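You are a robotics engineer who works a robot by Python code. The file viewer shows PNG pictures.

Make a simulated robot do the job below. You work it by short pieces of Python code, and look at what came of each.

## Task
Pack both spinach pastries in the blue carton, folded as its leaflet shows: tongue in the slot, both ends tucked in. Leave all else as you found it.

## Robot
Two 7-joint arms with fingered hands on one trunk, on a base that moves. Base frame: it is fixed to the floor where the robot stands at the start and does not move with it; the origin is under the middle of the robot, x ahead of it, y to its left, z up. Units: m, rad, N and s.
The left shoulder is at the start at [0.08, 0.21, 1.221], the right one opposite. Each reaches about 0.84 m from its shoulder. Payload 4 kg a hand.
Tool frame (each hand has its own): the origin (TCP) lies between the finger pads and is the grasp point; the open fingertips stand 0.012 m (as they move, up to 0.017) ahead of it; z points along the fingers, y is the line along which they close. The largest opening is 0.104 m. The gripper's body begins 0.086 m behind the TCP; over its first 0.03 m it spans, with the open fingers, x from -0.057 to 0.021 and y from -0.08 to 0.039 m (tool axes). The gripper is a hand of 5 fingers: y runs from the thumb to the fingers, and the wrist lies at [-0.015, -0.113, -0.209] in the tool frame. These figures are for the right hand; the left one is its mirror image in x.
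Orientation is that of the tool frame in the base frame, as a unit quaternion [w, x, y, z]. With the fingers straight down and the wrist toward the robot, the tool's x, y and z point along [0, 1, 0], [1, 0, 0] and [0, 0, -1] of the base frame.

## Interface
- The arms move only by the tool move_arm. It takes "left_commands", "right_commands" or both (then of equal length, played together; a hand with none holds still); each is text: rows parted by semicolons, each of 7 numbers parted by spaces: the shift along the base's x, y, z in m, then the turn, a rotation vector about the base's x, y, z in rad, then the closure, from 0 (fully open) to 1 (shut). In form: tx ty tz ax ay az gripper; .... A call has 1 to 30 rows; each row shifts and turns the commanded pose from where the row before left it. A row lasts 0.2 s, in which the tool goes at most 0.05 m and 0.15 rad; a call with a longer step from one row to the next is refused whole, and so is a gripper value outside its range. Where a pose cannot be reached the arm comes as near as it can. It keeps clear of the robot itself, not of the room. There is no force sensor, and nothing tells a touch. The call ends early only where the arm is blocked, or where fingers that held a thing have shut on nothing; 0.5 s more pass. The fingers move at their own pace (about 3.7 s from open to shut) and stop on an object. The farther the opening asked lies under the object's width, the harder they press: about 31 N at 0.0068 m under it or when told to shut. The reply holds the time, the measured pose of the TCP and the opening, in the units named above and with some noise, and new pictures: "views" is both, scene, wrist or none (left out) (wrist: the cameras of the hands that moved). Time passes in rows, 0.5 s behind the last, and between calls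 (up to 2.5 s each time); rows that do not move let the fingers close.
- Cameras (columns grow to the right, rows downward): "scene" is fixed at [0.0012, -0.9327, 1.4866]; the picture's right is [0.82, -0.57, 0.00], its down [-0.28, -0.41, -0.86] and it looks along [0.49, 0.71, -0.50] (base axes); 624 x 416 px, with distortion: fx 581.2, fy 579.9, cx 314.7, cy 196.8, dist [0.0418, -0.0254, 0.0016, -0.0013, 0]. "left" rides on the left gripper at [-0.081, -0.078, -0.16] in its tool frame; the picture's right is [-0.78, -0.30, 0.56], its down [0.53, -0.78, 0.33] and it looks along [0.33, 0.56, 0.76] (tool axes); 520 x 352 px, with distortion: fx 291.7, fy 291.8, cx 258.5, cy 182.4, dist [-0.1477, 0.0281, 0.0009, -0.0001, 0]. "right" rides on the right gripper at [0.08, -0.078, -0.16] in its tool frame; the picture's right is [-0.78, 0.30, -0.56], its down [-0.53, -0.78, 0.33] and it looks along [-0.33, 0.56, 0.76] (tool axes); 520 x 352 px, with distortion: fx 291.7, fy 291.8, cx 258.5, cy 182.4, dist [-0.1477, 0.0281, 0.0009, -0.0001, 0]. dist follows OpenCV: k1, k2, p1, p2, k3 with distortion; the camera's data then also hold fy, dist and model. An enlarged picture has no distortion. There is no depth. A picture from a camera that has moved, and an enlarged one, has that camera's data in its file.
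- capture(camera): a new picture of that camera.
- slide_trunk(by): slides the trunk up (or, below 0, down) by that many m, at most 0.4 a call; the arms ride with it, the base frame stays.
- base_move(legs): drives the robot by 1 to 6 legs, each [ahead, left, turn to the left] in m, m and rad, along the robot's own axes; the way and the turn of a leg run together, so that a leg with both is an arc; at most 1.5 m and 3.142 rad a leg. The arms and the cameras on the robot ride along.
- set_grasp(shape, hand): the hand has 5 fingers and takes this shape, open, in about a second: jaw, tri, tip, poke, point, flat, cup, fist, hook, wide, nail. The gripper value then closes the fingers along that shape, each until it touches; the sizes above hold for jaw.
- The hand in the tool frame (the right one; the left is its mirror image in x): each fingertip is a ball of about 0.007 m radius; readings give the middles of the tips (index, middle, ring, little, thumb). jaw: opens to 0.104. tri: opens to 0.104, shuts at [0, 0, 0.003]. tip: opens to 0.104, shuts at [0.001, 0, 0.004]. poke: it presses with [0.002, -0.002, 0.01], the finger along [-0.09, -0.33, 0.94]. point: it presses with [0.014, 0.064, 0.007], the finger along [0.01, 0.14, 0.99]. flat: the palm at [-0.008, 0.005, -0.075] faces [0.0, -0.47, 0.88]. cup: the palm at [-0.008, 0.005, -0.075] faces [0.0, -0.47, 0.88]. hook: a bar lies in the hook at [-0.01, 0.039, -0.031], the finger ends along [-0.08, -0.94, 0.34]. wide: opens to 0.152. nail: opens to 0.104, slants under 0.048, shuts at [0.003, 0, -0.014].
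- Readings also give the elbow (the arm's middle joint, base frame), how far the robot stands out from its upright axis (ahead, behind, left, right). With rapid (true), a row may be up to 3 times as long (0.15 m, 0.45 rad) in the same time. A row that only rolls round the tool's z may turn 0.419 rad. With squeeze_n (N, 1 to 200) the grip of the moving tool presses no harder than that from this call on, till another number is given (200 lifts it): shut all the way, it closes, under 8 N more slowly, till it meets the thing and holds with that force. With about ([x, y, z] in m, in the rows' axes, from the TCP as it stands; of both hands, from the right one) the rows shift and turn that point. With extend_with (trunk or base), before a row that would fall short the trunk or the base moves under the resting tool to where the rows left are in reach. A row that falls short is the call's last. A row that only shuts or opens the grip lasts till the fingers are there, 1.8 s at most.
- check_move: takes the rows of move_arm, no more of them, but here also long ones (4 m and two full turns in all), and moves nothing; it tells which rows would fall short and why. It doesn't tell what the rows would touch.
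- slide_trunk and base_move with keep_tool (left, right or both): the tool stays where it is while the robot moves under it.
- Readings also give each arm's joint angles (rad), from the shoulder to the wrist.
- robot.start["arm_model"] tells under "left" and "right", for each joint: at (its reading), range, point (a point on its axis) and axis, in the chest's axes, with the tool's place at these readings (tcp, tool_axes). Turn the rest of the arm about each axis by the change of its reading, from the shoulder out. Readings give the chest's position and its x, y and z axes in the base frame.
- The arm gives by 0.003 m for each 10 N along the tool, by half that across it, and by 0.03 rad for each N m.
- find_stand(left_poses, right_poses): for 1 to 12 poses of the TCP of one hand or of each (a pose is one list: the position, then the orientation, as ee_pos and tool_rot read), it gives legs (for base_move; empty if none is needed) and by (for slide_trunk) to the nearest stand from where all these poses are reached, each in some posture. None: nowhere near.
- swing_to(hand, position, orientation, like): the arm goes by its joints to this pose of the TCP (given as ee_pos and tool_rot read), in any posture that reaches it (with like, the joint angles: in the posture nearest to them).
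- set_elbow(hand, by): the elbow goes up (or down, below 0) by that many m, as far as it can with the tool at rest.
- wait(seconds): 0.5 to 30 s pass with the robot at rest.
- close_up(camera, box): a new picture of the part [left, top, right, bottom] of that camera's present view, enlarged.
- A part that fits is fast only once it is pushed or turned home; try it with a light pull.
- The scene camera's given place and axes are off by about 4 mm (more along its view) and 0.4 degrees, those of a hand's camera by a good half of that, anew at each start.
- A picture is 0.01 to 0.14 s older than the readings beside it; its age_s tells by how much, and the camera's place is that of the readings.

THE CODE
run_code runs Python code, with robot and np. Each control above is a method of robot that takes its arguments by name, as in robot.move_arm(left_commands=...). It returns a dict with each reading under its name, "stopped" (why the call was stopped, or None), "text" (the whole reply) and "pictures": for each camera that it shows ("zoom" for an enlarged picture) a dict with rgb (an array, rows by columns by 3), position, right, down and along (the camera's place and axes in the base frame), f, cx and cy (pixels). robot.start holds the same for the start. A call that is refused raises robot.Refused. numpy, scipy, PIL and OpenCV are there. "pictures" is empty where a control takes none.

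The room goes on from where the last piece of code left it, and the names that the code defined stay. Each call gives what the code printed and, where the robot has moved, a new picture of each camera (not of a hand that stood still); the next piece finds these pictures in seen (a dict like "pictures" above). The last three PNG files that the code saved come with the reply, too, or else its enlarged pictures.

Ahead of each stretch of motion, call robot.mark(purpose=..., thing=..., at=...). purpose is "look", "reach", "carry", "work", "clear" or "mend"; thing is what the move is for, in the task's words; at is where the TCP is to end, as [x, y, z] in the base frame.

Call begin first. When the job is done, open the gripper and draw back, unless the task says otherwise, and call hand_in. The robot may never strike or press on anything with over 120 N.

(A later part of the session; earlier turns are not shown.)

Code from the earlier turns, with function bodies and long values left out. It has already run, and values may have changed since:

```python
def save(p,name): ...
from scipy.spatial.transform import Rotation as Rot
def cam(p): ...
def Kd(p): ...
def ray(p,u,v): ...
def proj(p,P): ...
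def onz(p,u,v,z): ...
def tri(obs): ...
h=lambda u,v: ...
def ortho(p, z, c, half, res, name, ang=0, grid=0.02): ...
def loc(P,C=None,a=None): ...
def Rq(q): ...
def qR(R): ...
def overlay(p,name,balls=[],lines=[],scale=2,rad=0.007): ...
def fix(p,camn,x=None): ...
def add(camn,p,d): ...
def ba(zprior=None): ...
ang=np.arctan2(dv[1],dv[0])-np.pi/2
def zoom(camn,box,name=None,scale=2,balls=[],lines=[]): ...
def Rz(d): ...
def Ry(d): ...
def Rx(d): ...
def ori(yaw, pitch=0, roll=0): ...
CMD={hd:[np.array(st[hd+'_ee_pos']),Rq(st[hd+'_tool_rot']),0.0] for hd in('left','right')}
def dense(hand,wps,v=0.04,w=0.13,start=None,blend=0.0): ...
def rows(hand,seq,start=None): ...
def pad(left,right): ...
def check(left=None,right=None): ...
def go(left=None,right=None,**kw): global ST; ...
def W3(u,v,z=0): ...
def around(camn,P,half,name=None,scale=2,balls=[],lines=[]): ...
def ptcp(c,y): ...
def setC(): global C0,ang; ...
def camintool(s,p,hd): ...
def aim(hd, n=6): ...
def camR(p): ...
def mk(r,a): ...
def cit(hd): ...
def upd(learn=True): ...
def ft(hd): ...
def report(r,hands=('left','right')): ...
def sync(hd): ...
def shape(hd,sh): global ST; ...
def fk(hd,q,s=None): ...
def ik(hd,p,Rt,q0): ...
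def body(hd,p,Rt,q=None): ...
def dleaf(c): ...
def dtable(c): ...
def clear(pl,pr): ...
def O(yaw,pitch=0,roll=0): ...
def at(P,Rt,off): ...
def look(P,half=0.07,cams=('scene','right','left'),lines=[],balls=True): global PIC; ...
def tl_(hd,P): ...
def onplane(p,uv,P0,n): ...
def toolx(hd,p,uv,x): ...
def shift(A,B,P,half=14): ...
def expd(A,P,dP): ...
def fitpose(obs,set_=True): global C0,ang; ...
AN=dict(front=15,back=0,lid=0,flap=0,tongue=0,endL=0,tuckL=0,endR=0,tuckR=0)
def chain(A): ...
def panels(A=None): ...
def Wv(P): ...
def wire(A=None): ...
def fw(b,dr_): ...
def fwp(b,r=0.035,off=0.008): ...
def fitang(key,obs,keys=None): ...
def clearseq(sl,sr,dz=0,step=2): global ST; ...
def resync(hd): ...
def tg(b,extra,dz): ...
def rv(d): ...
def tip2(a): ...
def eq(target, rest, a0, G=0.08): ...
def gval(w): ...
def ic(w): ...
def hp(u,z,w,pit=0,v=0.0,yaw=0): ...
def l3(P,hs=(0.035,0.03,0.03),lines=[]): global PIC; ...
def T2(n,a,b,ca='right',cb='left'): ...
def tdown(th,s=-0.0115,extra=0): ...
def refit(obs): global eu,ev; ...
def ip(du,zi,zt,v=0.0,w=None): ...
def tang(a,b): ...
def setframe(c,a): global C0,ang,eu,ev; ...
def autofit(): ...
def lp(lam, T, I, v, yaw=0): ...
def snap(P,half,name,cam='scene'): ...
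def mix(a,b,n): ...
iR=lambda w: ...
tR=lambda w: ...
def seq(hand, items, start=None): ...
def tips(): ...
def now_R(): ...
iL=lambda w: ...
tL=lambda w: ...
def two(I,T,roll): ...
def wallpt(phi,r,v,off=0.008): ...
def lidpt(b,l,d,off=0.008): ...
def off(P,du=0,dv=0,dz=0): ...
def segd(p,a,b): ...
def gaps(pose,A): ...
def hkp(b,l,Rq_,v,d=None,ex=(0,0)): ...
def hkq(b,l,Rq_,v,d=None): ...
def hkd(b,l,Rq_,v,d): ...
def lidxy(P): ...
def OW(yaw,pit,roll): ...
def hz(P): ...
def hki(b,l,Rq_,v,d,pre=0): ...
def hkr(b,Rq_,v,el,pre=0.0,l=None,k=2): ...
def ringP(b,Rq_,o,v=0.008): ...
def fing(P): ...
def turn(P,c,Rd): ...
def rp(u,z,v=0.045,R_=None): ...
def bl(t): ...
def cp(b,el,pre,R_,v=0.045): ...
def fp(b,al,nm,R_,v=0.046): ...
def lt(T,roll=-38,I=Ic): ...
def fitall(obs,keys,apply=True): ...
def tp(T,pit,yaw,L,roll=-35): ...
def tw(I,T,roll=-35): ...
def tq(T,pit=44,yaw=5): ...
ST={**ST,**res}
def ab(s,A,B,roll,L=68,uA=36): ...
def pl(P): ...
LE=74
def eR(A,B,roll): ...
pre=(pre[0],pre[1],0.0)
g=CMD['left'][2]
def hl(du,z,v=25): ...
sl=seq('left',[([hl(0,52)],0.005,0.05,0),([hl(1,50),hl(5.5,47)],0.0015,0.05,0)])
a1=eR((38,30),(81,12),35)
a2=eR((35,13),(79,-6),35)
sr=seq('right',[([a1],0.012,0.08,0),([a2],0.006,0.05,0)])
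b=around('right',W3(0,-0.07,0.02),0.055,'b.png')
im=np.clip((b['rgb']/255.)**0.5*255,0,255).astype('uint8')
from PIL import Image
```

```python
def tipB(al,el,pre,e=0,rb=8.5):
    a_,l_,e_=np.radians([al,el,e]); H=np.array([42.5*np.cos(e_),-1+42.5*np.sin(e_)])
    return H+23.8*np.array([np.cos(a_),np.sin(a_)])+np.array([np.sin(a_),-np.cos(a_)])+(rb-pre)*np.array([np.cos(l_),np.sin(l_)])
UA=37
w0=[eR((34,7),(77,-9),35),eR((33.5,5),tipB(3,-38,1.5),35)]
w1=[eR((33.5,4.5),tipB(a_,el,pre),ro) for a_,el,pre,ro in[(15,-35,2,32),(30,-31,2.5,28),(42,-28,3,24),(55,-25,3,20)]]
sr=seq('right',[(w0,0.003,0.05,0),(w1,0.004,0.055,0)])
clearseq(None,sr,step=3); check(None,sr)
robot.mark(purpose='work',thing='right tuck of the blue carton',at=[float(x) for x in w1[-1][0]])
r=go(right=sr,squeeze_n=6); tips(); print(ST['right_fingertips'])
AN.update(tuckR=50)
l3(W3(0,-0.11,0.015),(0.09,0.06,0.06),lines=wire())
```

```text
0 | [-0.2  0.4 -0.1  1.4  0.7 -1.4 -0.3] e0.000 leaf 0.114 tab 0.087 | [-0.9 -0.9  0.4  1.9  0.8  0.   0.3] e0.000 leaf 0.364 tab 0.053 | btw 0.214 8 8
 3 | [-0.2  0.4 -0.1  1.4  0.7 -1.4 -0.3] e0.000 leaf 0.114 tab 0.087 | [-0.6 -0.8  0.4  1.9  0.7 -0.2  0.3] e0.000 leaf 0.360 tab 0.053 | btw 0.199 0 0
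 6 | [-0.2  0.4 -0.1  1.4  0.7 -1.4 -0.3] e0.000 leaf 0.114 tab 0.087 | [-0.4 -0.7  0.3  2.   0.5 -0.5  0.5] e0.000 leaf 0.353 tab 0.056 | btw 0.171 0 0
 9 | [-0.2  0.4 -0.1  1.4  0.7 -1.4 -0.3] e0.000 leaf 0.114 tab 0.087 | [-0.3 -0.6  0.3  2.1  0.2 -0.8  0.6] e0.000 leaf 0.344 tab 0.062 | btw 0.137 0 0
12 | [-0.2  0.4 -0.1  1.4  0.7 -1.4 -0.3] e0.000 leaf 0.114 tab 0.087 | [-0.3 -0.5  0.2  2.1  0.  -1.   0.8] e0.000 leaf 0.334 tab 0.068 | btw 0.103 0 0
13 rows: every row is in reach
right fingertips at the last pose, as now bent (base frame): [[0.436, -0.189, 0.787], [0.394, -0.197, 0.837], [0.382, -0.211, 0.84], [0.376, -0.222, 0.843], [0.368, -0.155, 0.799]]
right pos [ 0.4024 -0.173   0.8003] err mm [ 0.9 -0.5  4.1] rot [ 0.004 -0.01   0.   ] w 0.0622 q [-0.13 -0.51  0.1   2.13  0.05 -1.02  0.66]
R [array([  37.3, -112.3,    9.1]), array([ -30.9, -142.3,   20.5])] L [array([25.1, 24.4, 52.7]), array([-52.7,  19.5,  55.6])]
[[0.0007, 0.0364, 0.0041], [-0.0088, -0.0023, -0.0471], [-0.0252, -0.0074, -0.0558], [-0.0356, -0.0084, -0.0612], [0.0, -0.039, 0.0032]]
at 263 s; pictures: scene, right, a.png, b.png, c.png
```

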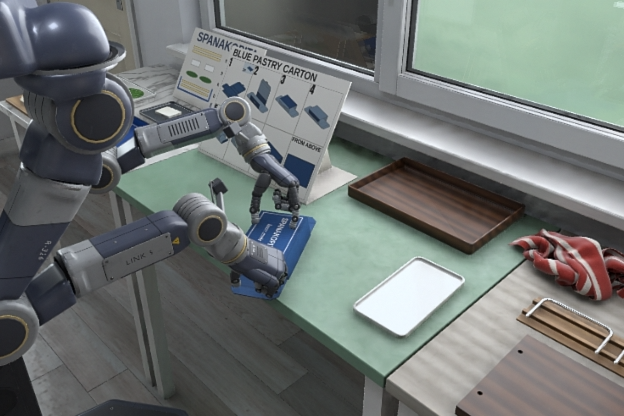

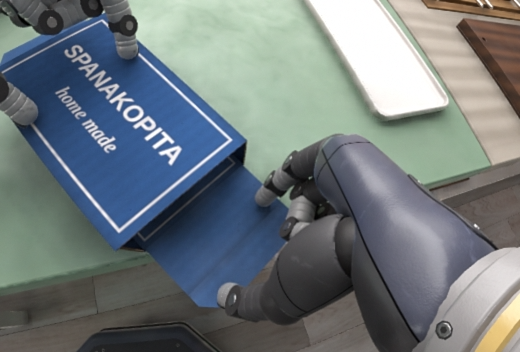

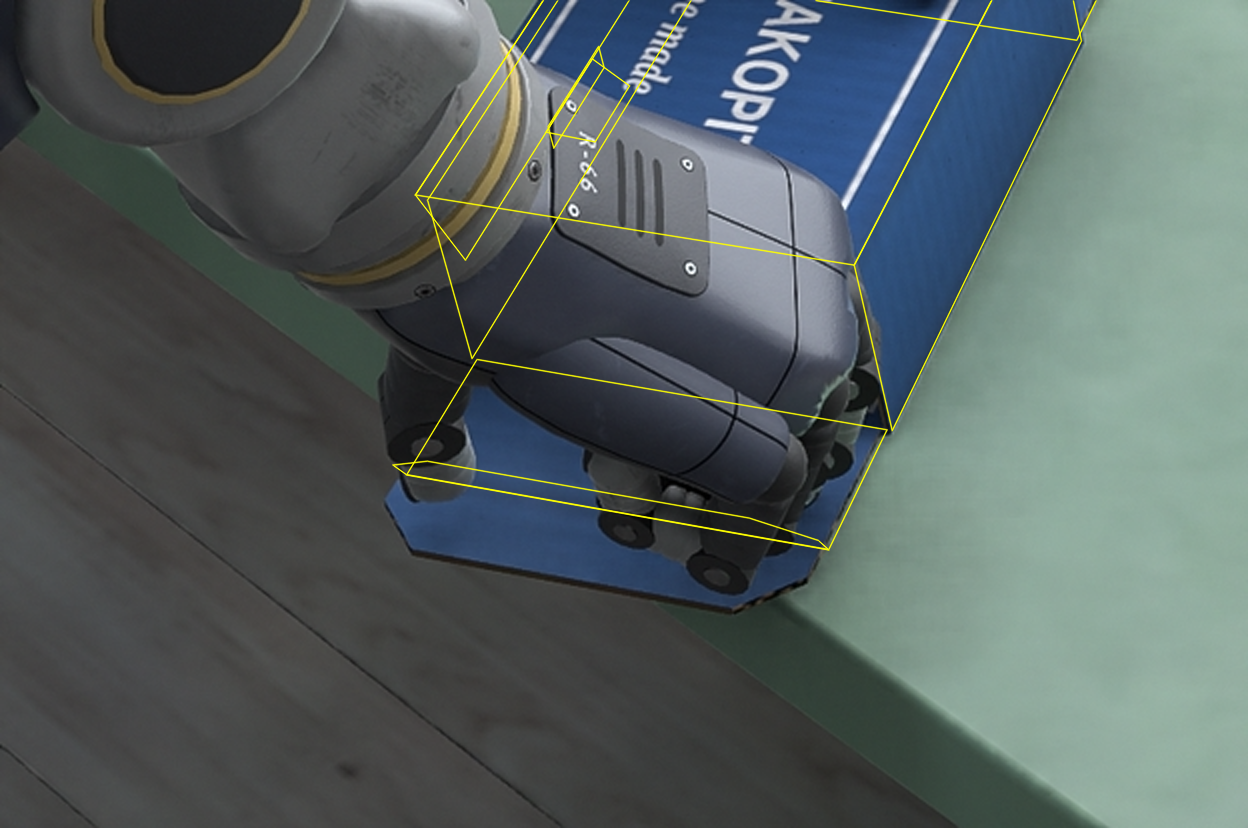

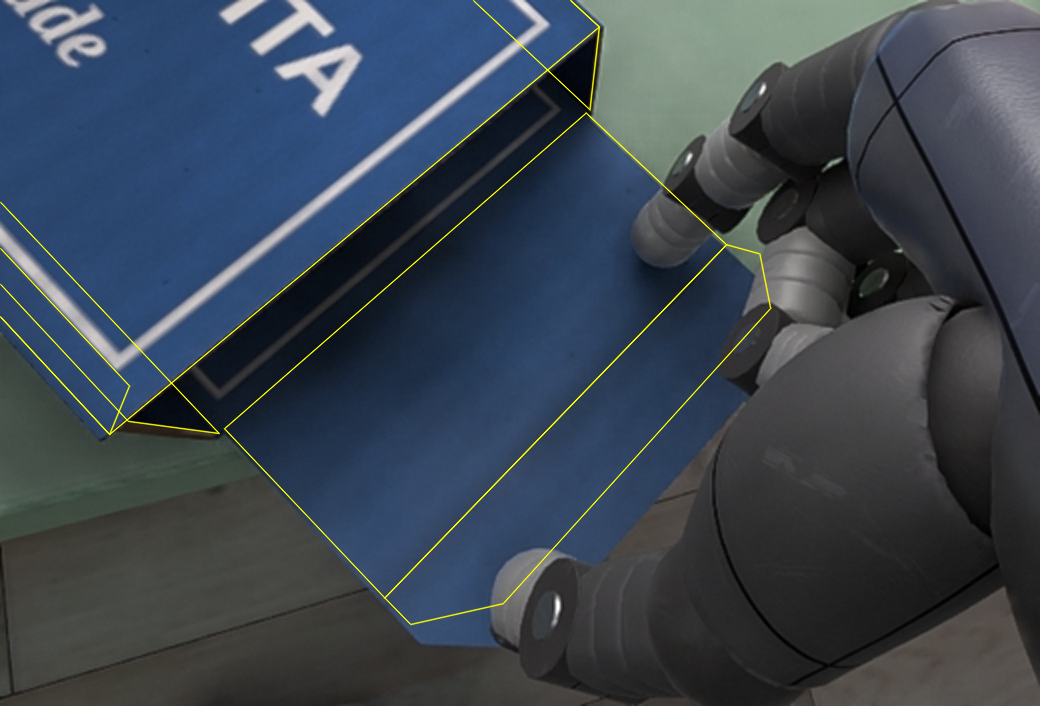

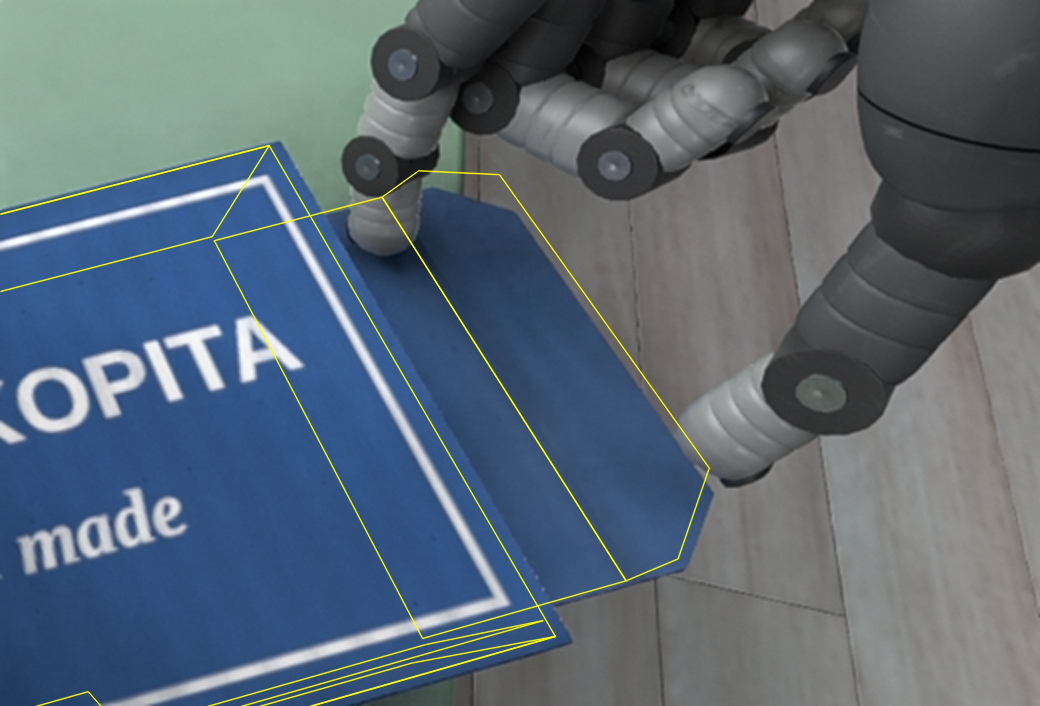

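```python
X=T2('mid DIP side',(748,343),(615,165)); X=T2('thumb IP side',(547,612),(822,392)); X=T2('index DIP side',(684,165),(367,166)); X=T2('thumb ball',(540,598),(722,437));X=T2('index ball',(660,237),(385,222))
def leanof(P):
    d=Rot.from_euler('z',-ang).apply(P[1].apply([0,-0.25,-0.97])); return np.degrees(np.arctan2(abs(d[1]),d[2]))
def underB(al,lean,pre,e=0,deep=4,rb=8.5):
    a_,l_,e_=np.radians([al,lean,e]); H=np.array([42.5*np.cos(e_),-1+42.5*np.sin(e_)]); t=np.array([np.cos(a_),np.sin(a_)]); n=np.array([np.sin(a_),-np.cos(a_)])
    if al<90-lean: return H+23.8*t+n+(rb-pre)*np.array([np.cos(l_),-np.sin(l_)])-deep*np.array([np.sin(l_),np.cos(l_)])
    return H+(23.8-deep)*t+(rb+1-pre)*n
def bend(f,al,ro,pre,A=(33,9),deep=4):
    le=45
    for _ in range(3): B=underB(al,le,pre,deep=deep); P=f(A,B,ro); le=leanof(P)
    s=-1 if f is eR else 1
    q=[loc(P[0]+P[1].apply(np.array(c)*[-s,1,1])) for c in([-0.009,0.012,-0.036],[-0.025,0.008,-0.043],[-0.038,0.004,-0.046])]
    print(al,ro,'lean %.0f'%le,'B',B.round(1),'curled (u,x,z)',[(np.array([p[0],abs(p[1])-0.0797,p[2]])*1000).round().tolist() for p in q]); return P
for a_,ro in[(0,42),(20,40),(40,34),(55,27),(70,20),(88,10)]: bend(eR,a_,ro,0)
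```

```text
mid DIP side [ 0.016  -0.1374  0.0458] [0.0, 0.0] tool [-0.0007  0.0022 -0.0352]
thumb IP side [-0.0354 -0.1417  0.0456] [0.0004, 0.0004] tool [ 0.0117 -0.0462 -0.0226]
index DIP side [ 0.042  -0.1066  0.0254] [0.0001, 0.0001] tool [ 0.0113  0.0409 -0.015 ]
thumb ball [-0.032  -0.1413  0.0201] [0.0002, 0.0002] tool [ 0.0023 -0.0391  0.0003]
index ball [ 0.0345 -0.1119  0.0111] [0.0006, 0.0006] tool [ 0.0042  0.0341 -0.0011]
0 42 lean 51 B [ 68.5 -11.1] curled (u,x,z) [[27.0, 77.0, 25.0], [34.0, 93.0, 19.0], [38.0, 104.0, 11.0]]
20 40 lean 46 B [68.2 -2.7] curled (u,x,z) [[28.0, 75.0, 30.0], [33.0, 92.0, 24.0], [36.0, 103.0, 18.0]]
40 34 lean 38 B [65.6  5.2] curled (u,x,z) [[27.0, 71.0, 36.0], [31.0, 88.0, 32.0], [33.0, 101.0, 27.0]]
55 27 lean 30 B [62.4 10.2] curled (u,x,z) [[25.0, 67.0, 41.0], [28.0, 84.0, 40.0], [30.0, 98.0, 37.0]]
70 20 lean 22 B [58.2 14.4] curled (u,x,z) [[24.0, 61.0, 45.0], [26.0, 79.0, 47.0], [27.0, 93.0, 45.0]]
88 10 lean 11 B [52.7 18.5] curled (u,x,z) [[22.0, 54.0, 50.0], [23.0, 71.0, 54.0], [23.0, 85.0, 55.0]]
at 263 s; pictures: none, as the robot has not moved
```

```python
w0=[eR((33,12),(77,12),32),eR((33,11),(80,-13),45)]; w00=[eR((33,9),(68,-13),46)]
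w1=[bend(eR,a_,ro,pre,A=(33,zA)) for a_,ro,pre,zA in[(0,46,0,8.5),(20,44,1,8),(40,39,1.5,7),(58,32,2,7)]]
sr=seq('right',[(w0,0.008,0.11,1),(w00,0.004,0.06,0),(w1,0.004,0.055,0)])
clearseq(None,sr,step=4); check(None,sr)
robot.mark(purpose='mend',thing='right tuck of the blue carton',at=[float(x) for x in w1[-1][0]])
r=go(right=sr); tips(); print(ST['right_fingertips'])
AN.update(tuckR=55)
l3(W3(0,-0.11,0.015),(0.09,0.06,0.06),lines=wire())
```

```text
0 46 lean 54 B [ 68.  -11.2] curled (u,x,z) [[28.0, 78.0, 22.0], [34.0, 93.0, 15.0], [38.0, 104.0, 7.0]]
20 44 lean 49 B [67.1 -2.1] curled (u,x,z) [[28.0, 76.0, 27.0], [33.0, 92.0, 20.0], [36.0, 104.0, 13.0]]
40 39 lean 42 B [64.   5.9] curled (u,x,z) [[28.0, 73.0, 32.0], [31.0, 90.0, 27.0], [32.0, 102.0, 21.0]]
58 32 lean 33 B [59.4 11.8] curled (u,x,z) [[26.0, 68.0, 38.0], [28.0, 86.0, 35.0], [29.0, 99.0, 31.0]]
 0 | [-0.2  0.4 -0.1  1.4  0.7 -1.4 -0.3] e0.000 leaf 0.114 tab 0.087 | [-0.2 -0.6  0.2  2.1  0.2 -0.9  0.5] e0.000 leaf 0.340 tab 0.065 | btw 0.126 0 0
 4 | [-0.2  0.4 -0.1  1.4  0.7 -1.4 -0.3] e0.000 leaf 0.114 tab 0.087 | [-0.  -0.6  0.4  1.9  1.3 -0.8 -0.6] e0.000 leaf 0.363 tab 0.048 | btw 0.213 8 8
 8 | [-0.2  0.4 -0.1  1.4  0.7 -1.4 -0.3] e0.000 leaf 0.114 tab 0.087 | [ 0.1 -0.6  0.3  1.7  1.7 -0.9 -1. ] e0.000 leaf 0.372 tab 0.040 | btw 0.228 8 8
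12 | [-0.2  0.4 -0.1  1.4  0.7 -1.4 -0.3] e0.000 leaf 0.114 tab 0.087 | [ 0.2 -0.7  0.2  1.8  1.6 -0.7 -0.9] e0.000 leaf 0.370 tab 0.049 | btw 0.225 8 8
16 | [-0.2  0.4 -0.1  1.4  0.7 -1.4 -0.3] e0.000 leaf 0.114 tab 0.087 | [ 0.4 -0.7  0.1  1.9  1.  -0.7 -0.4] e0.000 leaf 0.362 tab 0.054 | btw 0.190 0 0
20 | [-0.2  0.4 -0.1  1.4  0.7 -1.4 -0.3] e0.000 leaf 0.114 tab 0.087 | [ 0.6 -0.7 -0.2  2.1  0.5 -0.8  0. ] e0.000 leaf 0.351 tab 0.063 | btw 0.143 0 0
21 rows: every row is in reach
right fingertips at the last pose, as now bent (base frame): [[0.434, -0.187, 0.79], [0.385, -0.201, 0.83], [0.373, -0.214, 0.829], [0.366, -0.225, 0.829], [0.368, -0.152, 0.795]]
right pos [ 0.4032 -0.1733  0.7956] err mm [ 1.7 -1.9  0.3] rot [-0.003 -0.003  0.009] w 0.0609 q [-1.46 -1.04  0.46  2.08  2.71  0.78 -0.89]
R [array([  40.5, -111.7,    6.8]), array([ -28.5, -140.3,   12.7])] L [array([25.3, 24.4, 52.7]), array([-51.4,  20.2,  55. ])]
[[-0.0001, 0.0381, 0.0046], [-0.0088, -0.0023, -0.0471], [-0.0252, -0.0074, -0.0558], [-0.0356, -0.0084, -0.0612], [-0.0006, -0.0368, 0.0027]]
at 268 s; pictures: scene, right, a.png, b.png, c.png
```

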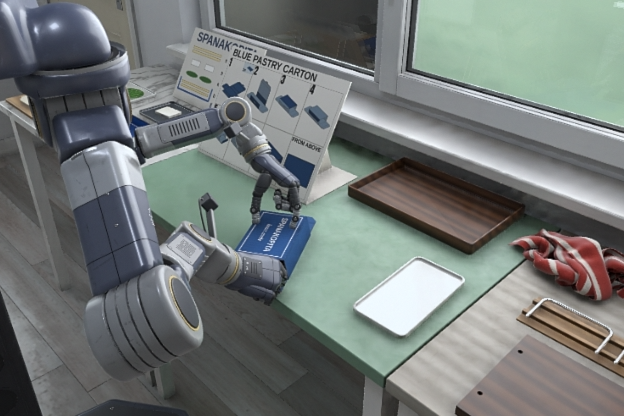

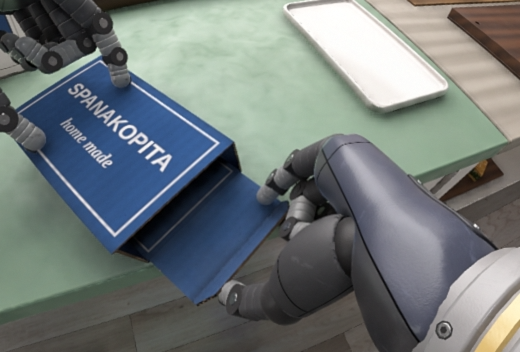

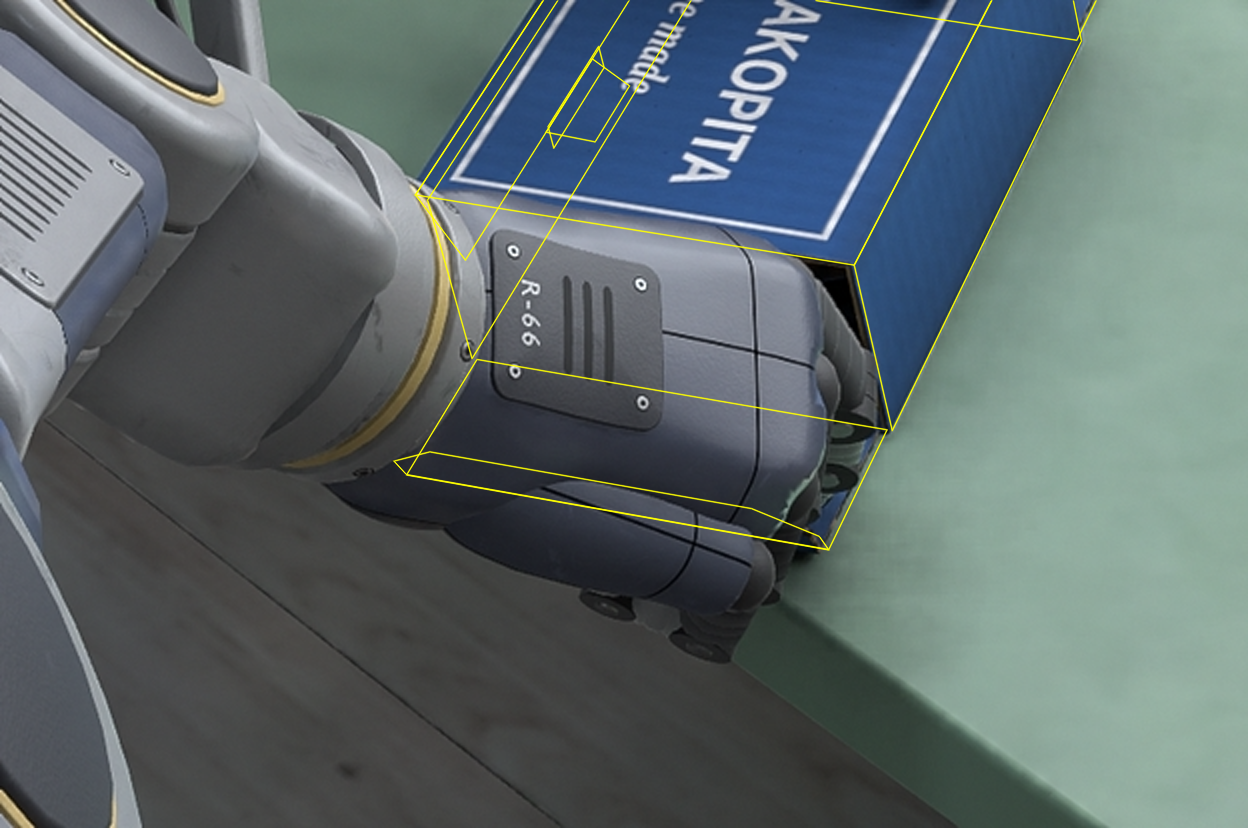

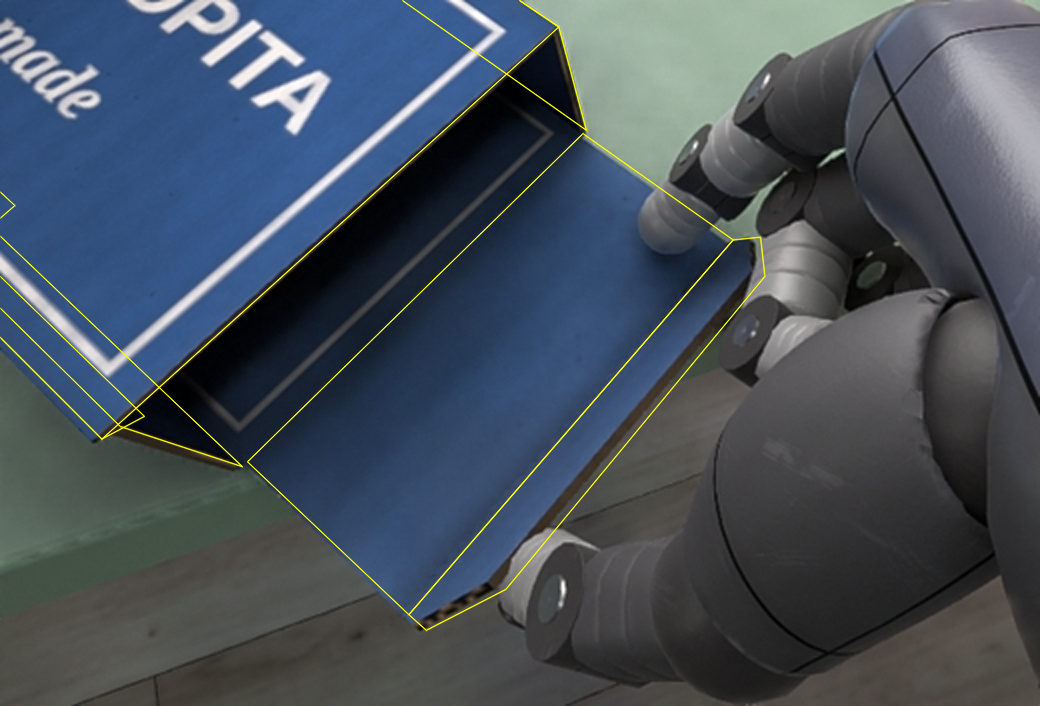

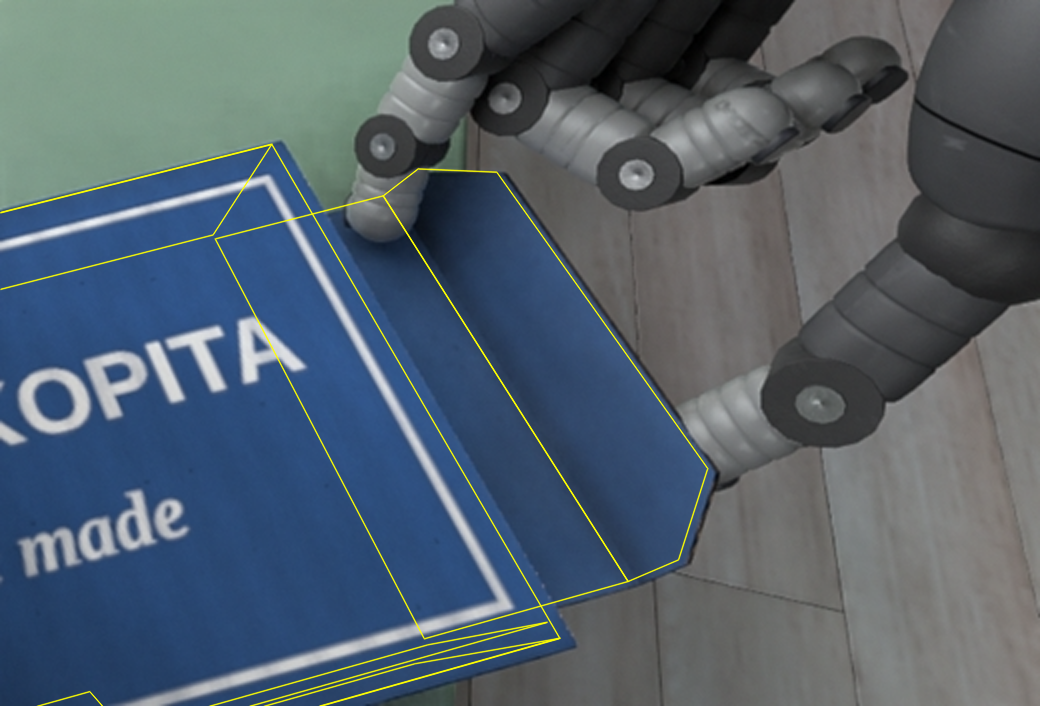

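```python
w1=[bend(eR,a_,ro,pre,A=(xa,7.5)) for a_,ro,pre,xa in[(72,25,1.5,32.5),(84,18,1,31.5),(94,13,1,30)]]
sr=seq('right',[(w1,0.004,0.055,0)])
check(None,sr); clearseq(None,sr,step=2); print(ST['right_elbow'])
```

```text
72 25 lean 26 B [56.2 15.4] curled (u,x,z) [[25.0, 63.0, 42.0], [27.0, 81.0, 42.0], [27.0, 95.0, 40.0]]
84 18 lean 19 B [53.  17.8] curled (u,x,z) [[24.0, 57.0, 46.0], [26.0, 75.0, 48.0], [26.0, 89.0, 48.0]]
94 13 lean 14 B [49.6 19.3] curled (u,x,z) [[24.0, 52.0, 48.0], [25.0, 70.0, 52.0], [25.0, 83.0, 52.0]]
7 rows: every row is in reach
right fingertips at the last pose, as now bent (base frame): [[0.438, -0.187, 0.789], [0.399, -0.185, 0.843], [0.387, -0.198, 0.848], [0.38, -0.208, 0.852], [0.377, -0.146, 0.802]]
 0 | [-0.2  0.4 -0.1  1.4  0.7 -1.4 -0.3] e0.000 leaf 0.114 tab 0.087 | [-1.5 -1.   0.5  2.1  2.8  0.9 -0.9] e0.000 leaf 0.347 tab 0.065 | btw 0.132 0 0
 2 | [-0.2  0.4 -0.1  1.4  0.7 -1.4 -0.3] e0.000 leaf 0.114 tab 0.087 | [-1.7 -1.   0.5  2.1  2.9  1.  -0.9] e0.008 leaf 0.340 tab 0.069 | btw 0.109 0 0
 4 | [-0.2  0.4 -0.1  1.4  0.7 -1.4 -0.3] e0.000 leaf 0.114 tab 0.087 | [-0.1 -0.5 -0.1  2.1  2.9  1.1 -2.2] e0.011 leaf 0.331 tab 0.073 | btw 0.087 0 0
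 6 | [-0.2  0.4 -0.1  1.4  0.7 -1.4 -0.3] e0.000 leaf 0.114 tab 0.087 | [ 0.1 -0.4 -0.3  2.1  2.9  1.2 -2.3] e0.000 leaf 0.322 tab 0.076 | btw 0.065 0 0
[0.1148, -0.4723, 1.083]
at 268 s; pictures: scene
```

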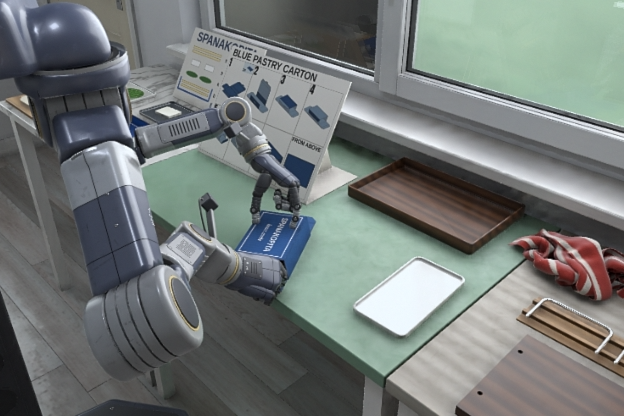

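```python
w1=[bend(eR,a_,ro,pre,A=(xa,8.5)) for a_,ro,pre,xa in[(72,29,1.5,31),(86,27,1,28),(100,26,1,24.5),(112,25,1,21)]]
sr=seq('right',[(w1,0.004,0.05,0)])
check(None,sr); clearseq(None,sr,step=2)
robot.mark(purpose='work',thing='right tuck of the blue carton',at=[float(x) for x in w1[-1][0]])
r=go(right=sr); tips(); print(ST['right_fingertips'],ST['right_elbow'])
AN.update(tuckR=110)
l3(W3(0,-0.11,0.015),(0,0.06,0.06),lines=wire())
```

```text
72 29 lean 30 B [56.2 15.4] curled (u,x,z) [[26.0, 64.0, 41.0], [28.0, 82.0, 40.0], [28.0, 95.0, 37.0]]
86 27 lean 27 B [52.4 18.2] curled (u,x,z) [[26.0, 60.0, 43.0], [28.0, 77.0, 43.0], [28.0, 91.0, 40.0]]
100 26 lean 26 B [47.4 20. ] curled (u,x,z) [[26.0, 55.0, 44.0], [28.0, 73.0, 44.0], [28.0, 87.0, 42.0]]
112 25 lean 25 B [43.  20.5] curled (u,x,z) [[26.0, 51.0, 45.0], [28.0, 69.0, 45.0], [27.0, 82.0, 43.0]]
5 rows: right hand would fall short: row 3, 4 (row 3: joint 1, 2, 5 at its end (1 is at the shoulder); short by 0.004 m and 0.035 rad; another posture of the arm reaches the last pose; with extend_with the robot looks for a place from which the rows are in reach)
right fingertips at the last pose, as now bent (base frame): [[0.445, -0.181, 0.791], [0.401, -0.188, 0.839], [0.388, -0.201, 0.84], [0.38, -0.212, 0.842], [0.382, -0.142, 0.804]]
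 0 | [-0.2  0.4 -0.1  1.4  0.7 -1.4 -0.3] e0.000 leaf 0.114 tab 0.087 | [-1.5 -1.   0.5  2.1  2.8  0.9 -0.9] e0.000 leaf 0.347 tab 0.064 | btw 0.132 0 0
 2 | [-0.2  0.4 -0.1  1.4  0.7 -1.4 -0.3] e0.000 leaf 0.114 tab 0.087 | [-1.9 -1.2  0.5  2.1  2.9  1.  -0.6] e0.008 leaf 0.338 tab 0.065 | btw 0.112 0 0
 4 | [-0.2  0.4 -0.1  1.4  0.7 -1.4 -0.3] e0.000 leaf 0.114 tab 0.087 | [-1.8 -1.1  0.5  2.1  2.9  1.  -0.7] e0.017 leaf 0.330 tab 0.065 | btw 0.098 0 0
right pos [ 0.4047 -0.173   0.7983] err mm [ -7.8 -11.3  -2.2] rot [ 0.012 -0.072  0.032] w 0.0612 q [-1.83 -1.16  0.51  2.12  2.86  0.99 -0.66]
R [array([  41.5, -113.4,    7.8]), array([ -29.4, -138. ,   17.2])] L [array([26.9, 24.2, 52.5]), array([-50.8,  19.2,  54.8])]
[[-0.0014, 0.0376, 0.0038], [-0.0088, -0.0023, -0.0471], [-0.0252, -0.0074, -0.0558], [-0.0356, -0.0084, -0.0612], [-0.0001, -0.038, 0.003]] [0.211, -0.4846, 1.1152]
at 269 s; pictures: scene, right, b.png, c.png
```

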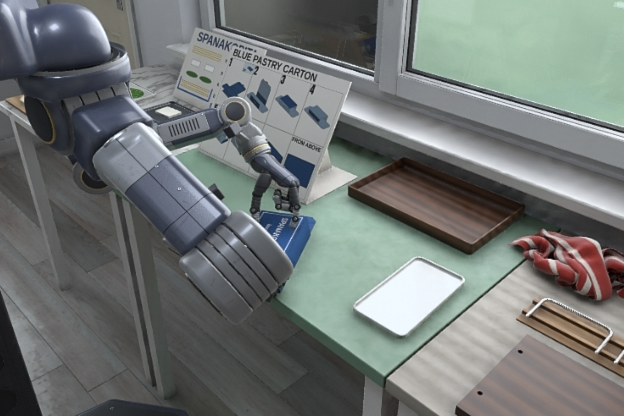

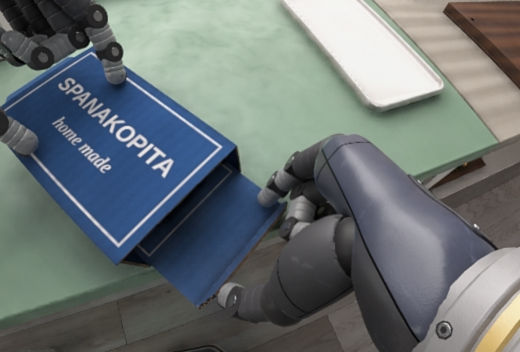

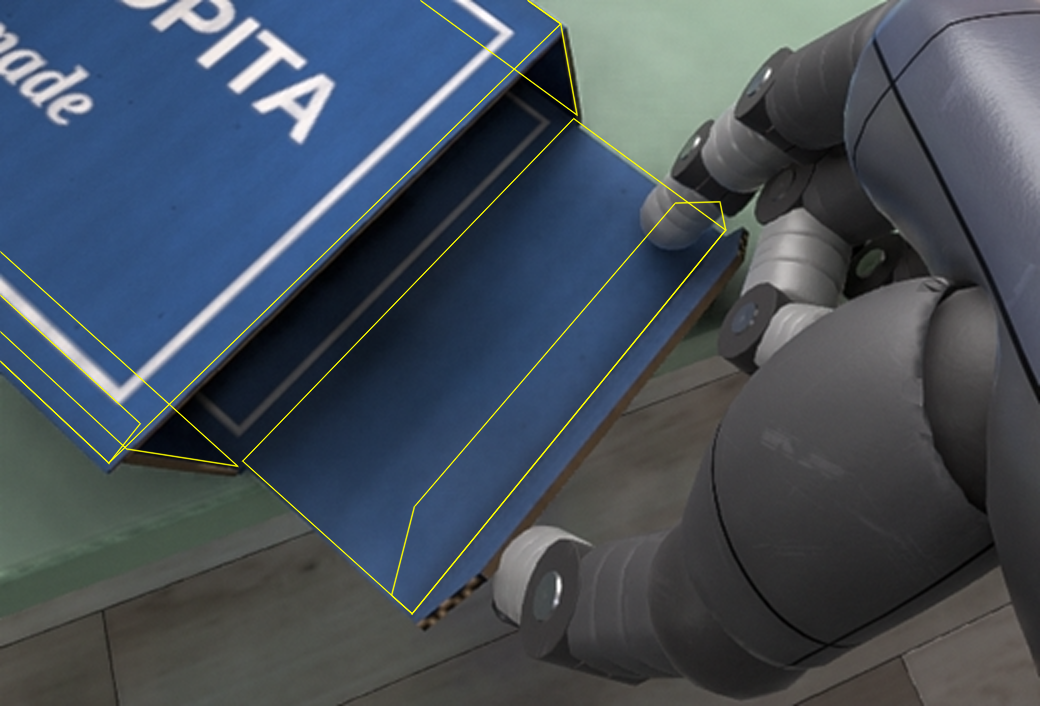

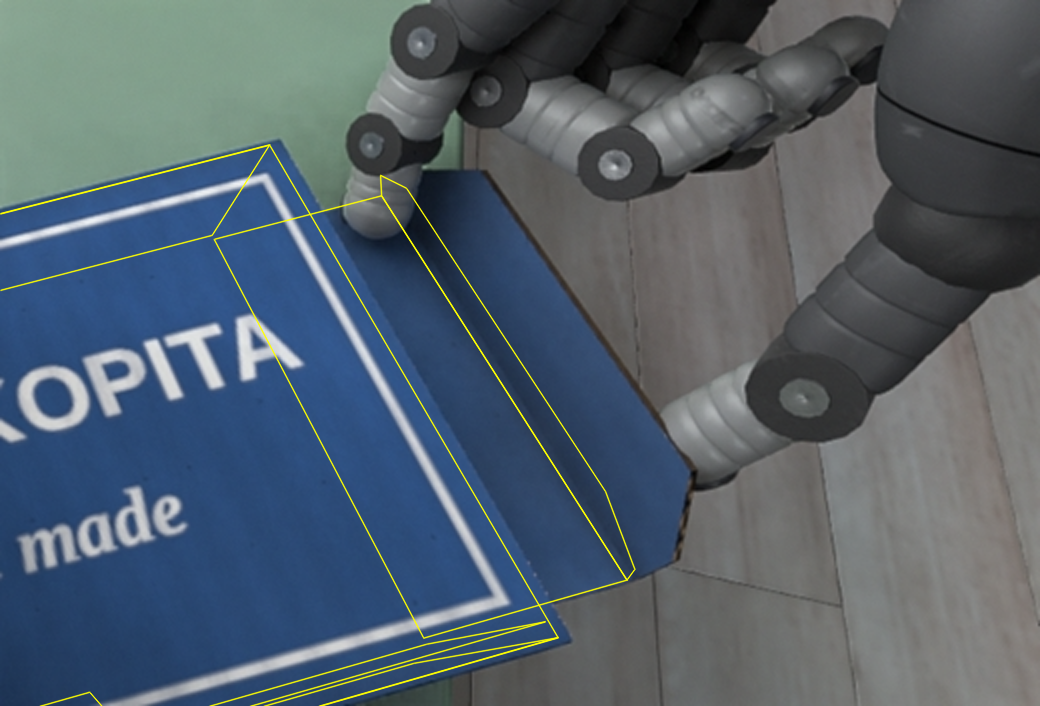

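```python
print(r['text'][-300:])
old=tuple(CMD['left']); resync('right'); print(aim('left')[0]-old[0])
P=CMD['right']; w=(LE-13.4)/1000; print([(loc(P[0]+P[1].apply(f))*1000).round(1) for f in(iL(w),tL(w))])
for ro2 in(36,42,48):
    w1=[eR((xa,8.5),underB(a_,60,1),ro) for a_,ro,xa in[(72,30+(ro2-30)*0.5,27),(86,30+(ro2-30)*0.8,20),(100,ro2,14)]]
    sr=seq('right',[(w1,0.004,0.05,0)]); check(None,sr)
```

```text
turn about the tool's z of: [0.0, -2.967]
trunk travel left (down, up): [-0.596, 0.244]
robot x, y, heading: [0.0679, -0.0007, 0.009]
stands out: [0.523, 0.27, 0.284, 0.551]
chest position: [0.071, -0.0022, 1.2203]
chest axes: [[1.0, 0.0017, -0.0006], [-0.0017, 1.0, 0.0011], [0.0006, -0.0011, 1.0]]
sync right [-8.6 -7.4 -3.1] [0.009 0.002 0.012]
[ 0.0012 -0.0004 -0.0007]
[array([  36.9, -110.4,    7.5]), array([ -32.2, -135.4,   15.8])]
6 rows: every row is in reach
right fingertips at the last pose, as now bent (base frame): [[0.449, -0.176, 0.79], [0.404, -0.197, 0.833], [0.393, -0.211, 0.83], [0.387, -0.223, 0.83], [0.38, -0.147, 0.804]]
7 rows: every row is in reach
right fingertips at the last pose, as now bent (base frame): [[0.449, -0.176, 0.79], [0.402, -0.2, 0.828], [0.391, -0.214, 0.824], [0.385, -0.225, 0.822], [0.38, -0.147, 0.804]]
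8 rows: every row is in reach
right fingertips at the last pose, as now bent (base frame): [[0.449, -0.175, 0.79], [0.4, -0.202, 0.824], [0.389, -0.216, 0.818], [0.383, -0.227, 0.815], [0.38, -0.147, 0.804]]
at 269 s; pictures: scene
```

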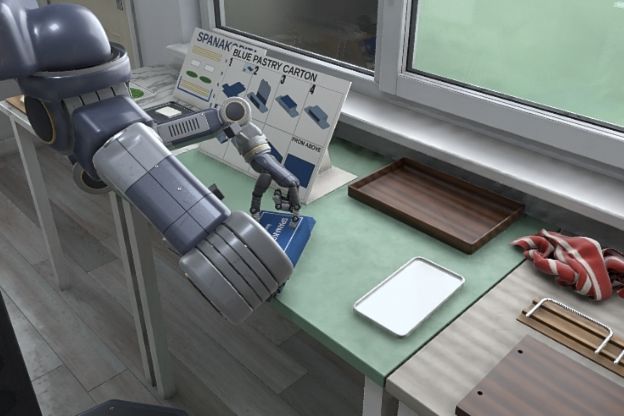

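```python
w1=[eR((xa,8.5),underB(a_,60,1),ro) for a_,ro,xa in[(74,36,26),(88,40,19),(106,42,13)]]
sr=seq('right',[(w1,0.004,0.05,0)])
def safe(left=None,right=None):
    (l,r_),n=pad(left,right); kw={}
    idx=sorted(set(np.linspace(0,n-1,min(n,30)).round().astype(int)))
    if l: kw['left_commands']=rows('left',[l[i] for i in idx])
    if r_: kw['right_commands']=rows('right',[r_[i] for i in idx])
    t=robot.check_move(**kw)['text']; assert t.startswith('every row'),t
safe(None,sr)
robot.mark(purpose='work',thing='right tuck of the blue carton',at=[float(x) for x in w1[-1][0]])
r=go(right=sr); tips(); print(ST['right_fingertips'],ST['right_elbow'])
AN.update(tuckR=100)
l3(W3(0,-0.11,0.015),(0,0.06,0.06),lines=wire())
```

```text
right pos [ 0.4164 -0.1638  0.8009] err mm [ 0.6 -1.5  1.1] rot [0.01  0.001 0.   ] w 0.0674 q [-1.56 -1.14  0.53  1.99  2.69  0.47 -0.62]
R [array([ 38.7, -91.8,   8.6]), array([ -29.9, -126.7,   23. ])] L [array([26.8, 24.7, 52.3]), array([-50.9,  19.6,  54.7])]
[[0.0003, 0.0379, 0.0053], [-0.0088, -0.0023, -0.0471], [-0.0252, -0.0074, -0.0558], [-0.0356, -0.0084, -0.0612], [0.0006, -0.0404, 0.0035]] [0.1371, -0.4929, 1.1113]
at 271 s; pictures: scene, right, b.png, c.png
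```

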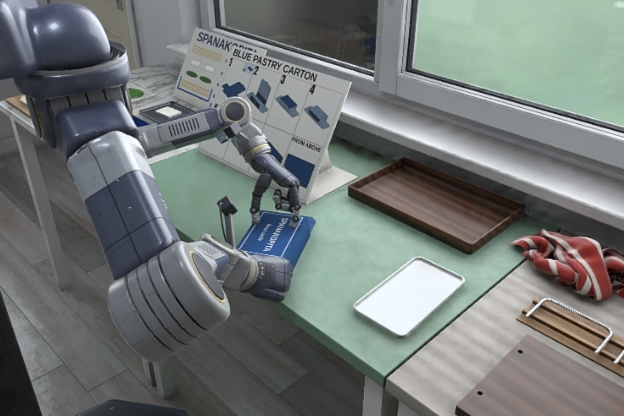

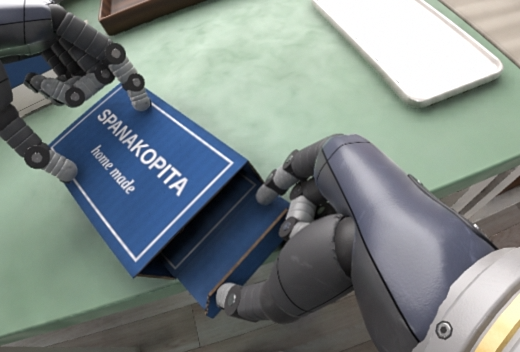

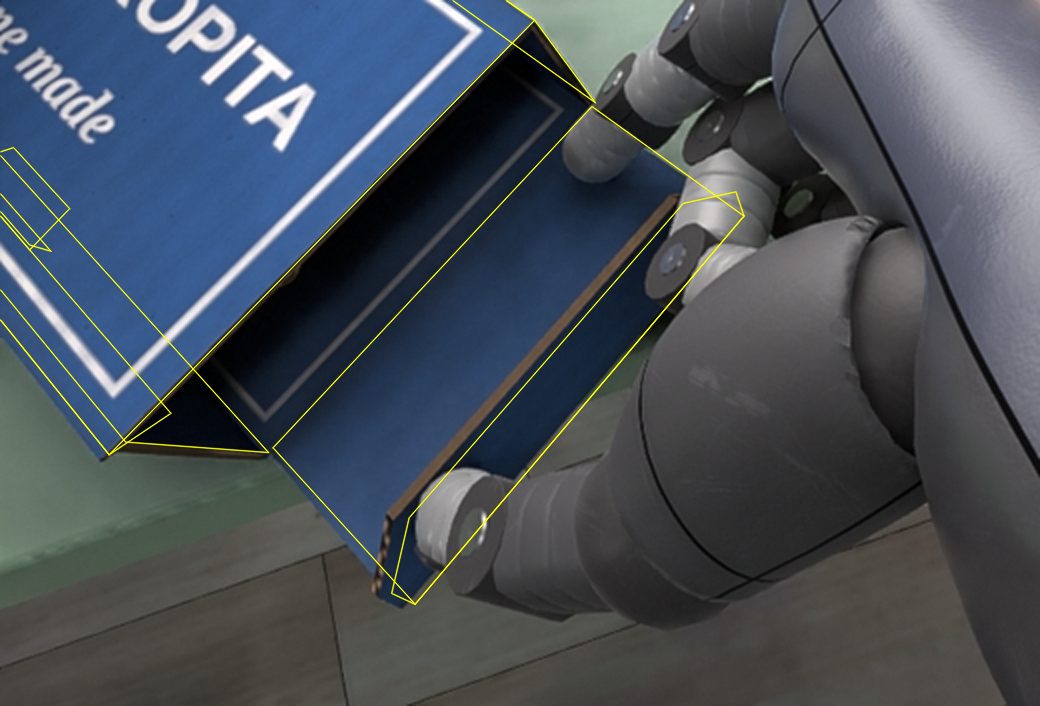

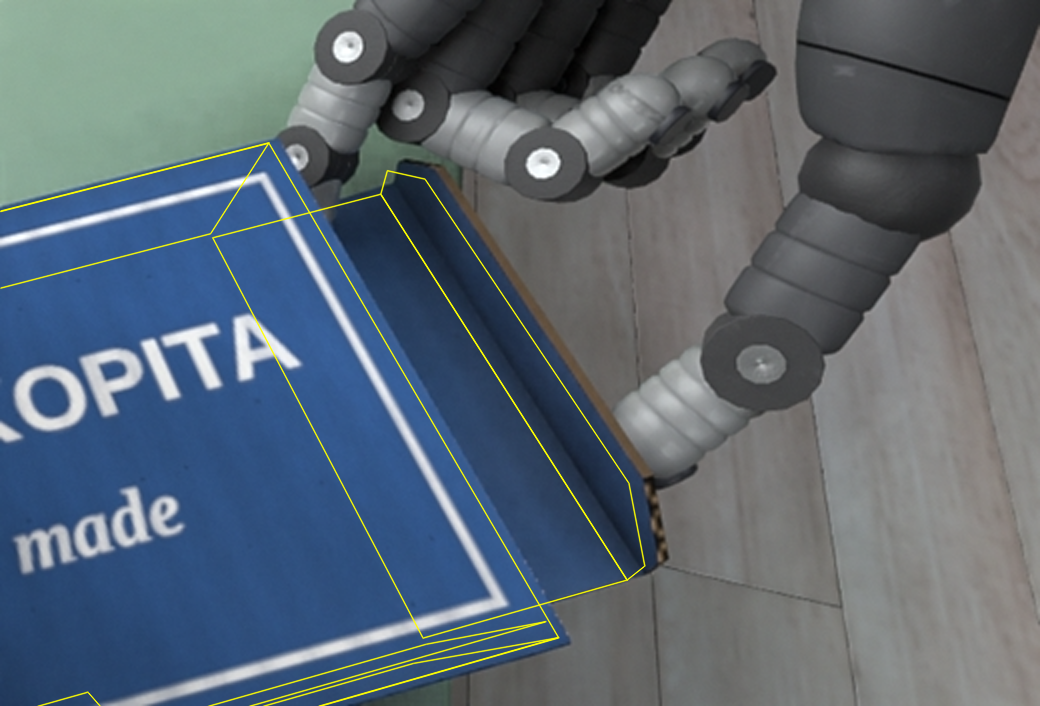

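```python
fitang(None,[(PIC['right'],(389,516),'tuckR',2),(PIC['right'],(675,197),'tuckR',3),(PIC['left'],(648,478),'tuckR',2),(PIC['left'],(441,166),'tuckR',3),(PIC['right'],(402,605),'tuckR',0)],['endR','tuckR'])
w1=[eR((18,24),(57,21),41),eR((42,36),(73,19),39),eR((66,31),(80,8),38),eR((69,17),(78,-4),40)]
sr=dense('right',w1,v=0.008,w=0.07,blend=0.6); safe(None,sr); clearseq(None,sr,step=3)
robot.mark(purpose='reach',thing='right tuck of the blue carton',at=[float(x) for x in w1[-1][0]])
r=go(right=sr); tips(); print(ST['right_fingertips'],ST['right_elbow'])
AN.update(tuckR=50,endR=0)
l3(W3(0,-0.11,0.015),(0,0.06,0.06),lines=wire())
```

```text
{'endR': 7.5, 'tuckR': 91.1} [ 1.7 -0.4  1.2 -1.  -0.5 -1.3 -1.3 -0.7  0.4 -0.8]
 0 | [-0.2  0.4 -0.1  1.4  0.7 -1.4 -0.3] e0.000 leaf 0.114 tab 0.087 | [-1.5 -1.1  0.5  2.   2.6  0.5 -0.6] e0.000 leaf 0.343 tab 0.045 | btw 0.167 0 0
 3 | [-0.2  0.4 -0.1  1.4  0.7 -1.4 -0.3] e0.000 leaf 0.114 tab 0.087 | [-1.3 -1.1  0.4  2.   2.2  0.4 -0.6] e0.000 leaf 0.358 tab 0.060 | btw 0.186 0 0
 6 | [-0.2  0.4 -0.1  1.4  0.7 -1.4 -0.3] e0.000 leaf 0.114 tab 0.087 | [-1.1 -1.   0.2  2.   1.9  0.6 -0.5] e0.000 leaf 0.382 tab 0.084 | btw 0.202 0 0
 9 | [-0.2  0.4 -0.1  1.4  0.7 -1.4 -0.3] e0.000 leaf 0.114 tab 0.087 | [-1.  -0.9  0.1  2.   1.8  0.9 -0.5] e0.000 leaf 0.395 tab 0.101 | btw 0.198 0 0
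11 | [-0.2  0.4 -0.1  1.4  0.7 -1.4 -0.3] e0.000 leaf 0.114 tab 0.087 | [-0.9 -0.9  0.   1.9  1.7  0.9 -0.4] e0.000 leaf 0.396 tab 0.100 | btw 0.198 0 0
right pos [ 0.3806 -0.1894  0.7919] err mm [ 2.  -1.5 -0. ] rot [ 0.003 -0.005  0.001] w 0.0626 q [-0.62 -0.87 -0.01  1.89  1.57  0.69 -0.45]
R [array([  39.5, -149.7,   16.2]), array([ -32.3, -157.8,   -3. ])] L [array([27. , 23.9, 52.4]), array([-51.1,  19.4,  54.7])]
[[-0.0017, 0.0366, 0.0036], [-0.0088, -0.0023, -0.0471], [-0.0252, -0.0074, -0.0558], [-0.0356, -0.0084, -0.0612], [0.0005, -0.0381, 0.0026]] [-0.0466, -0.3518, 1.0439]
at 274 s; pictures: scene, right, b.png, c.png
```

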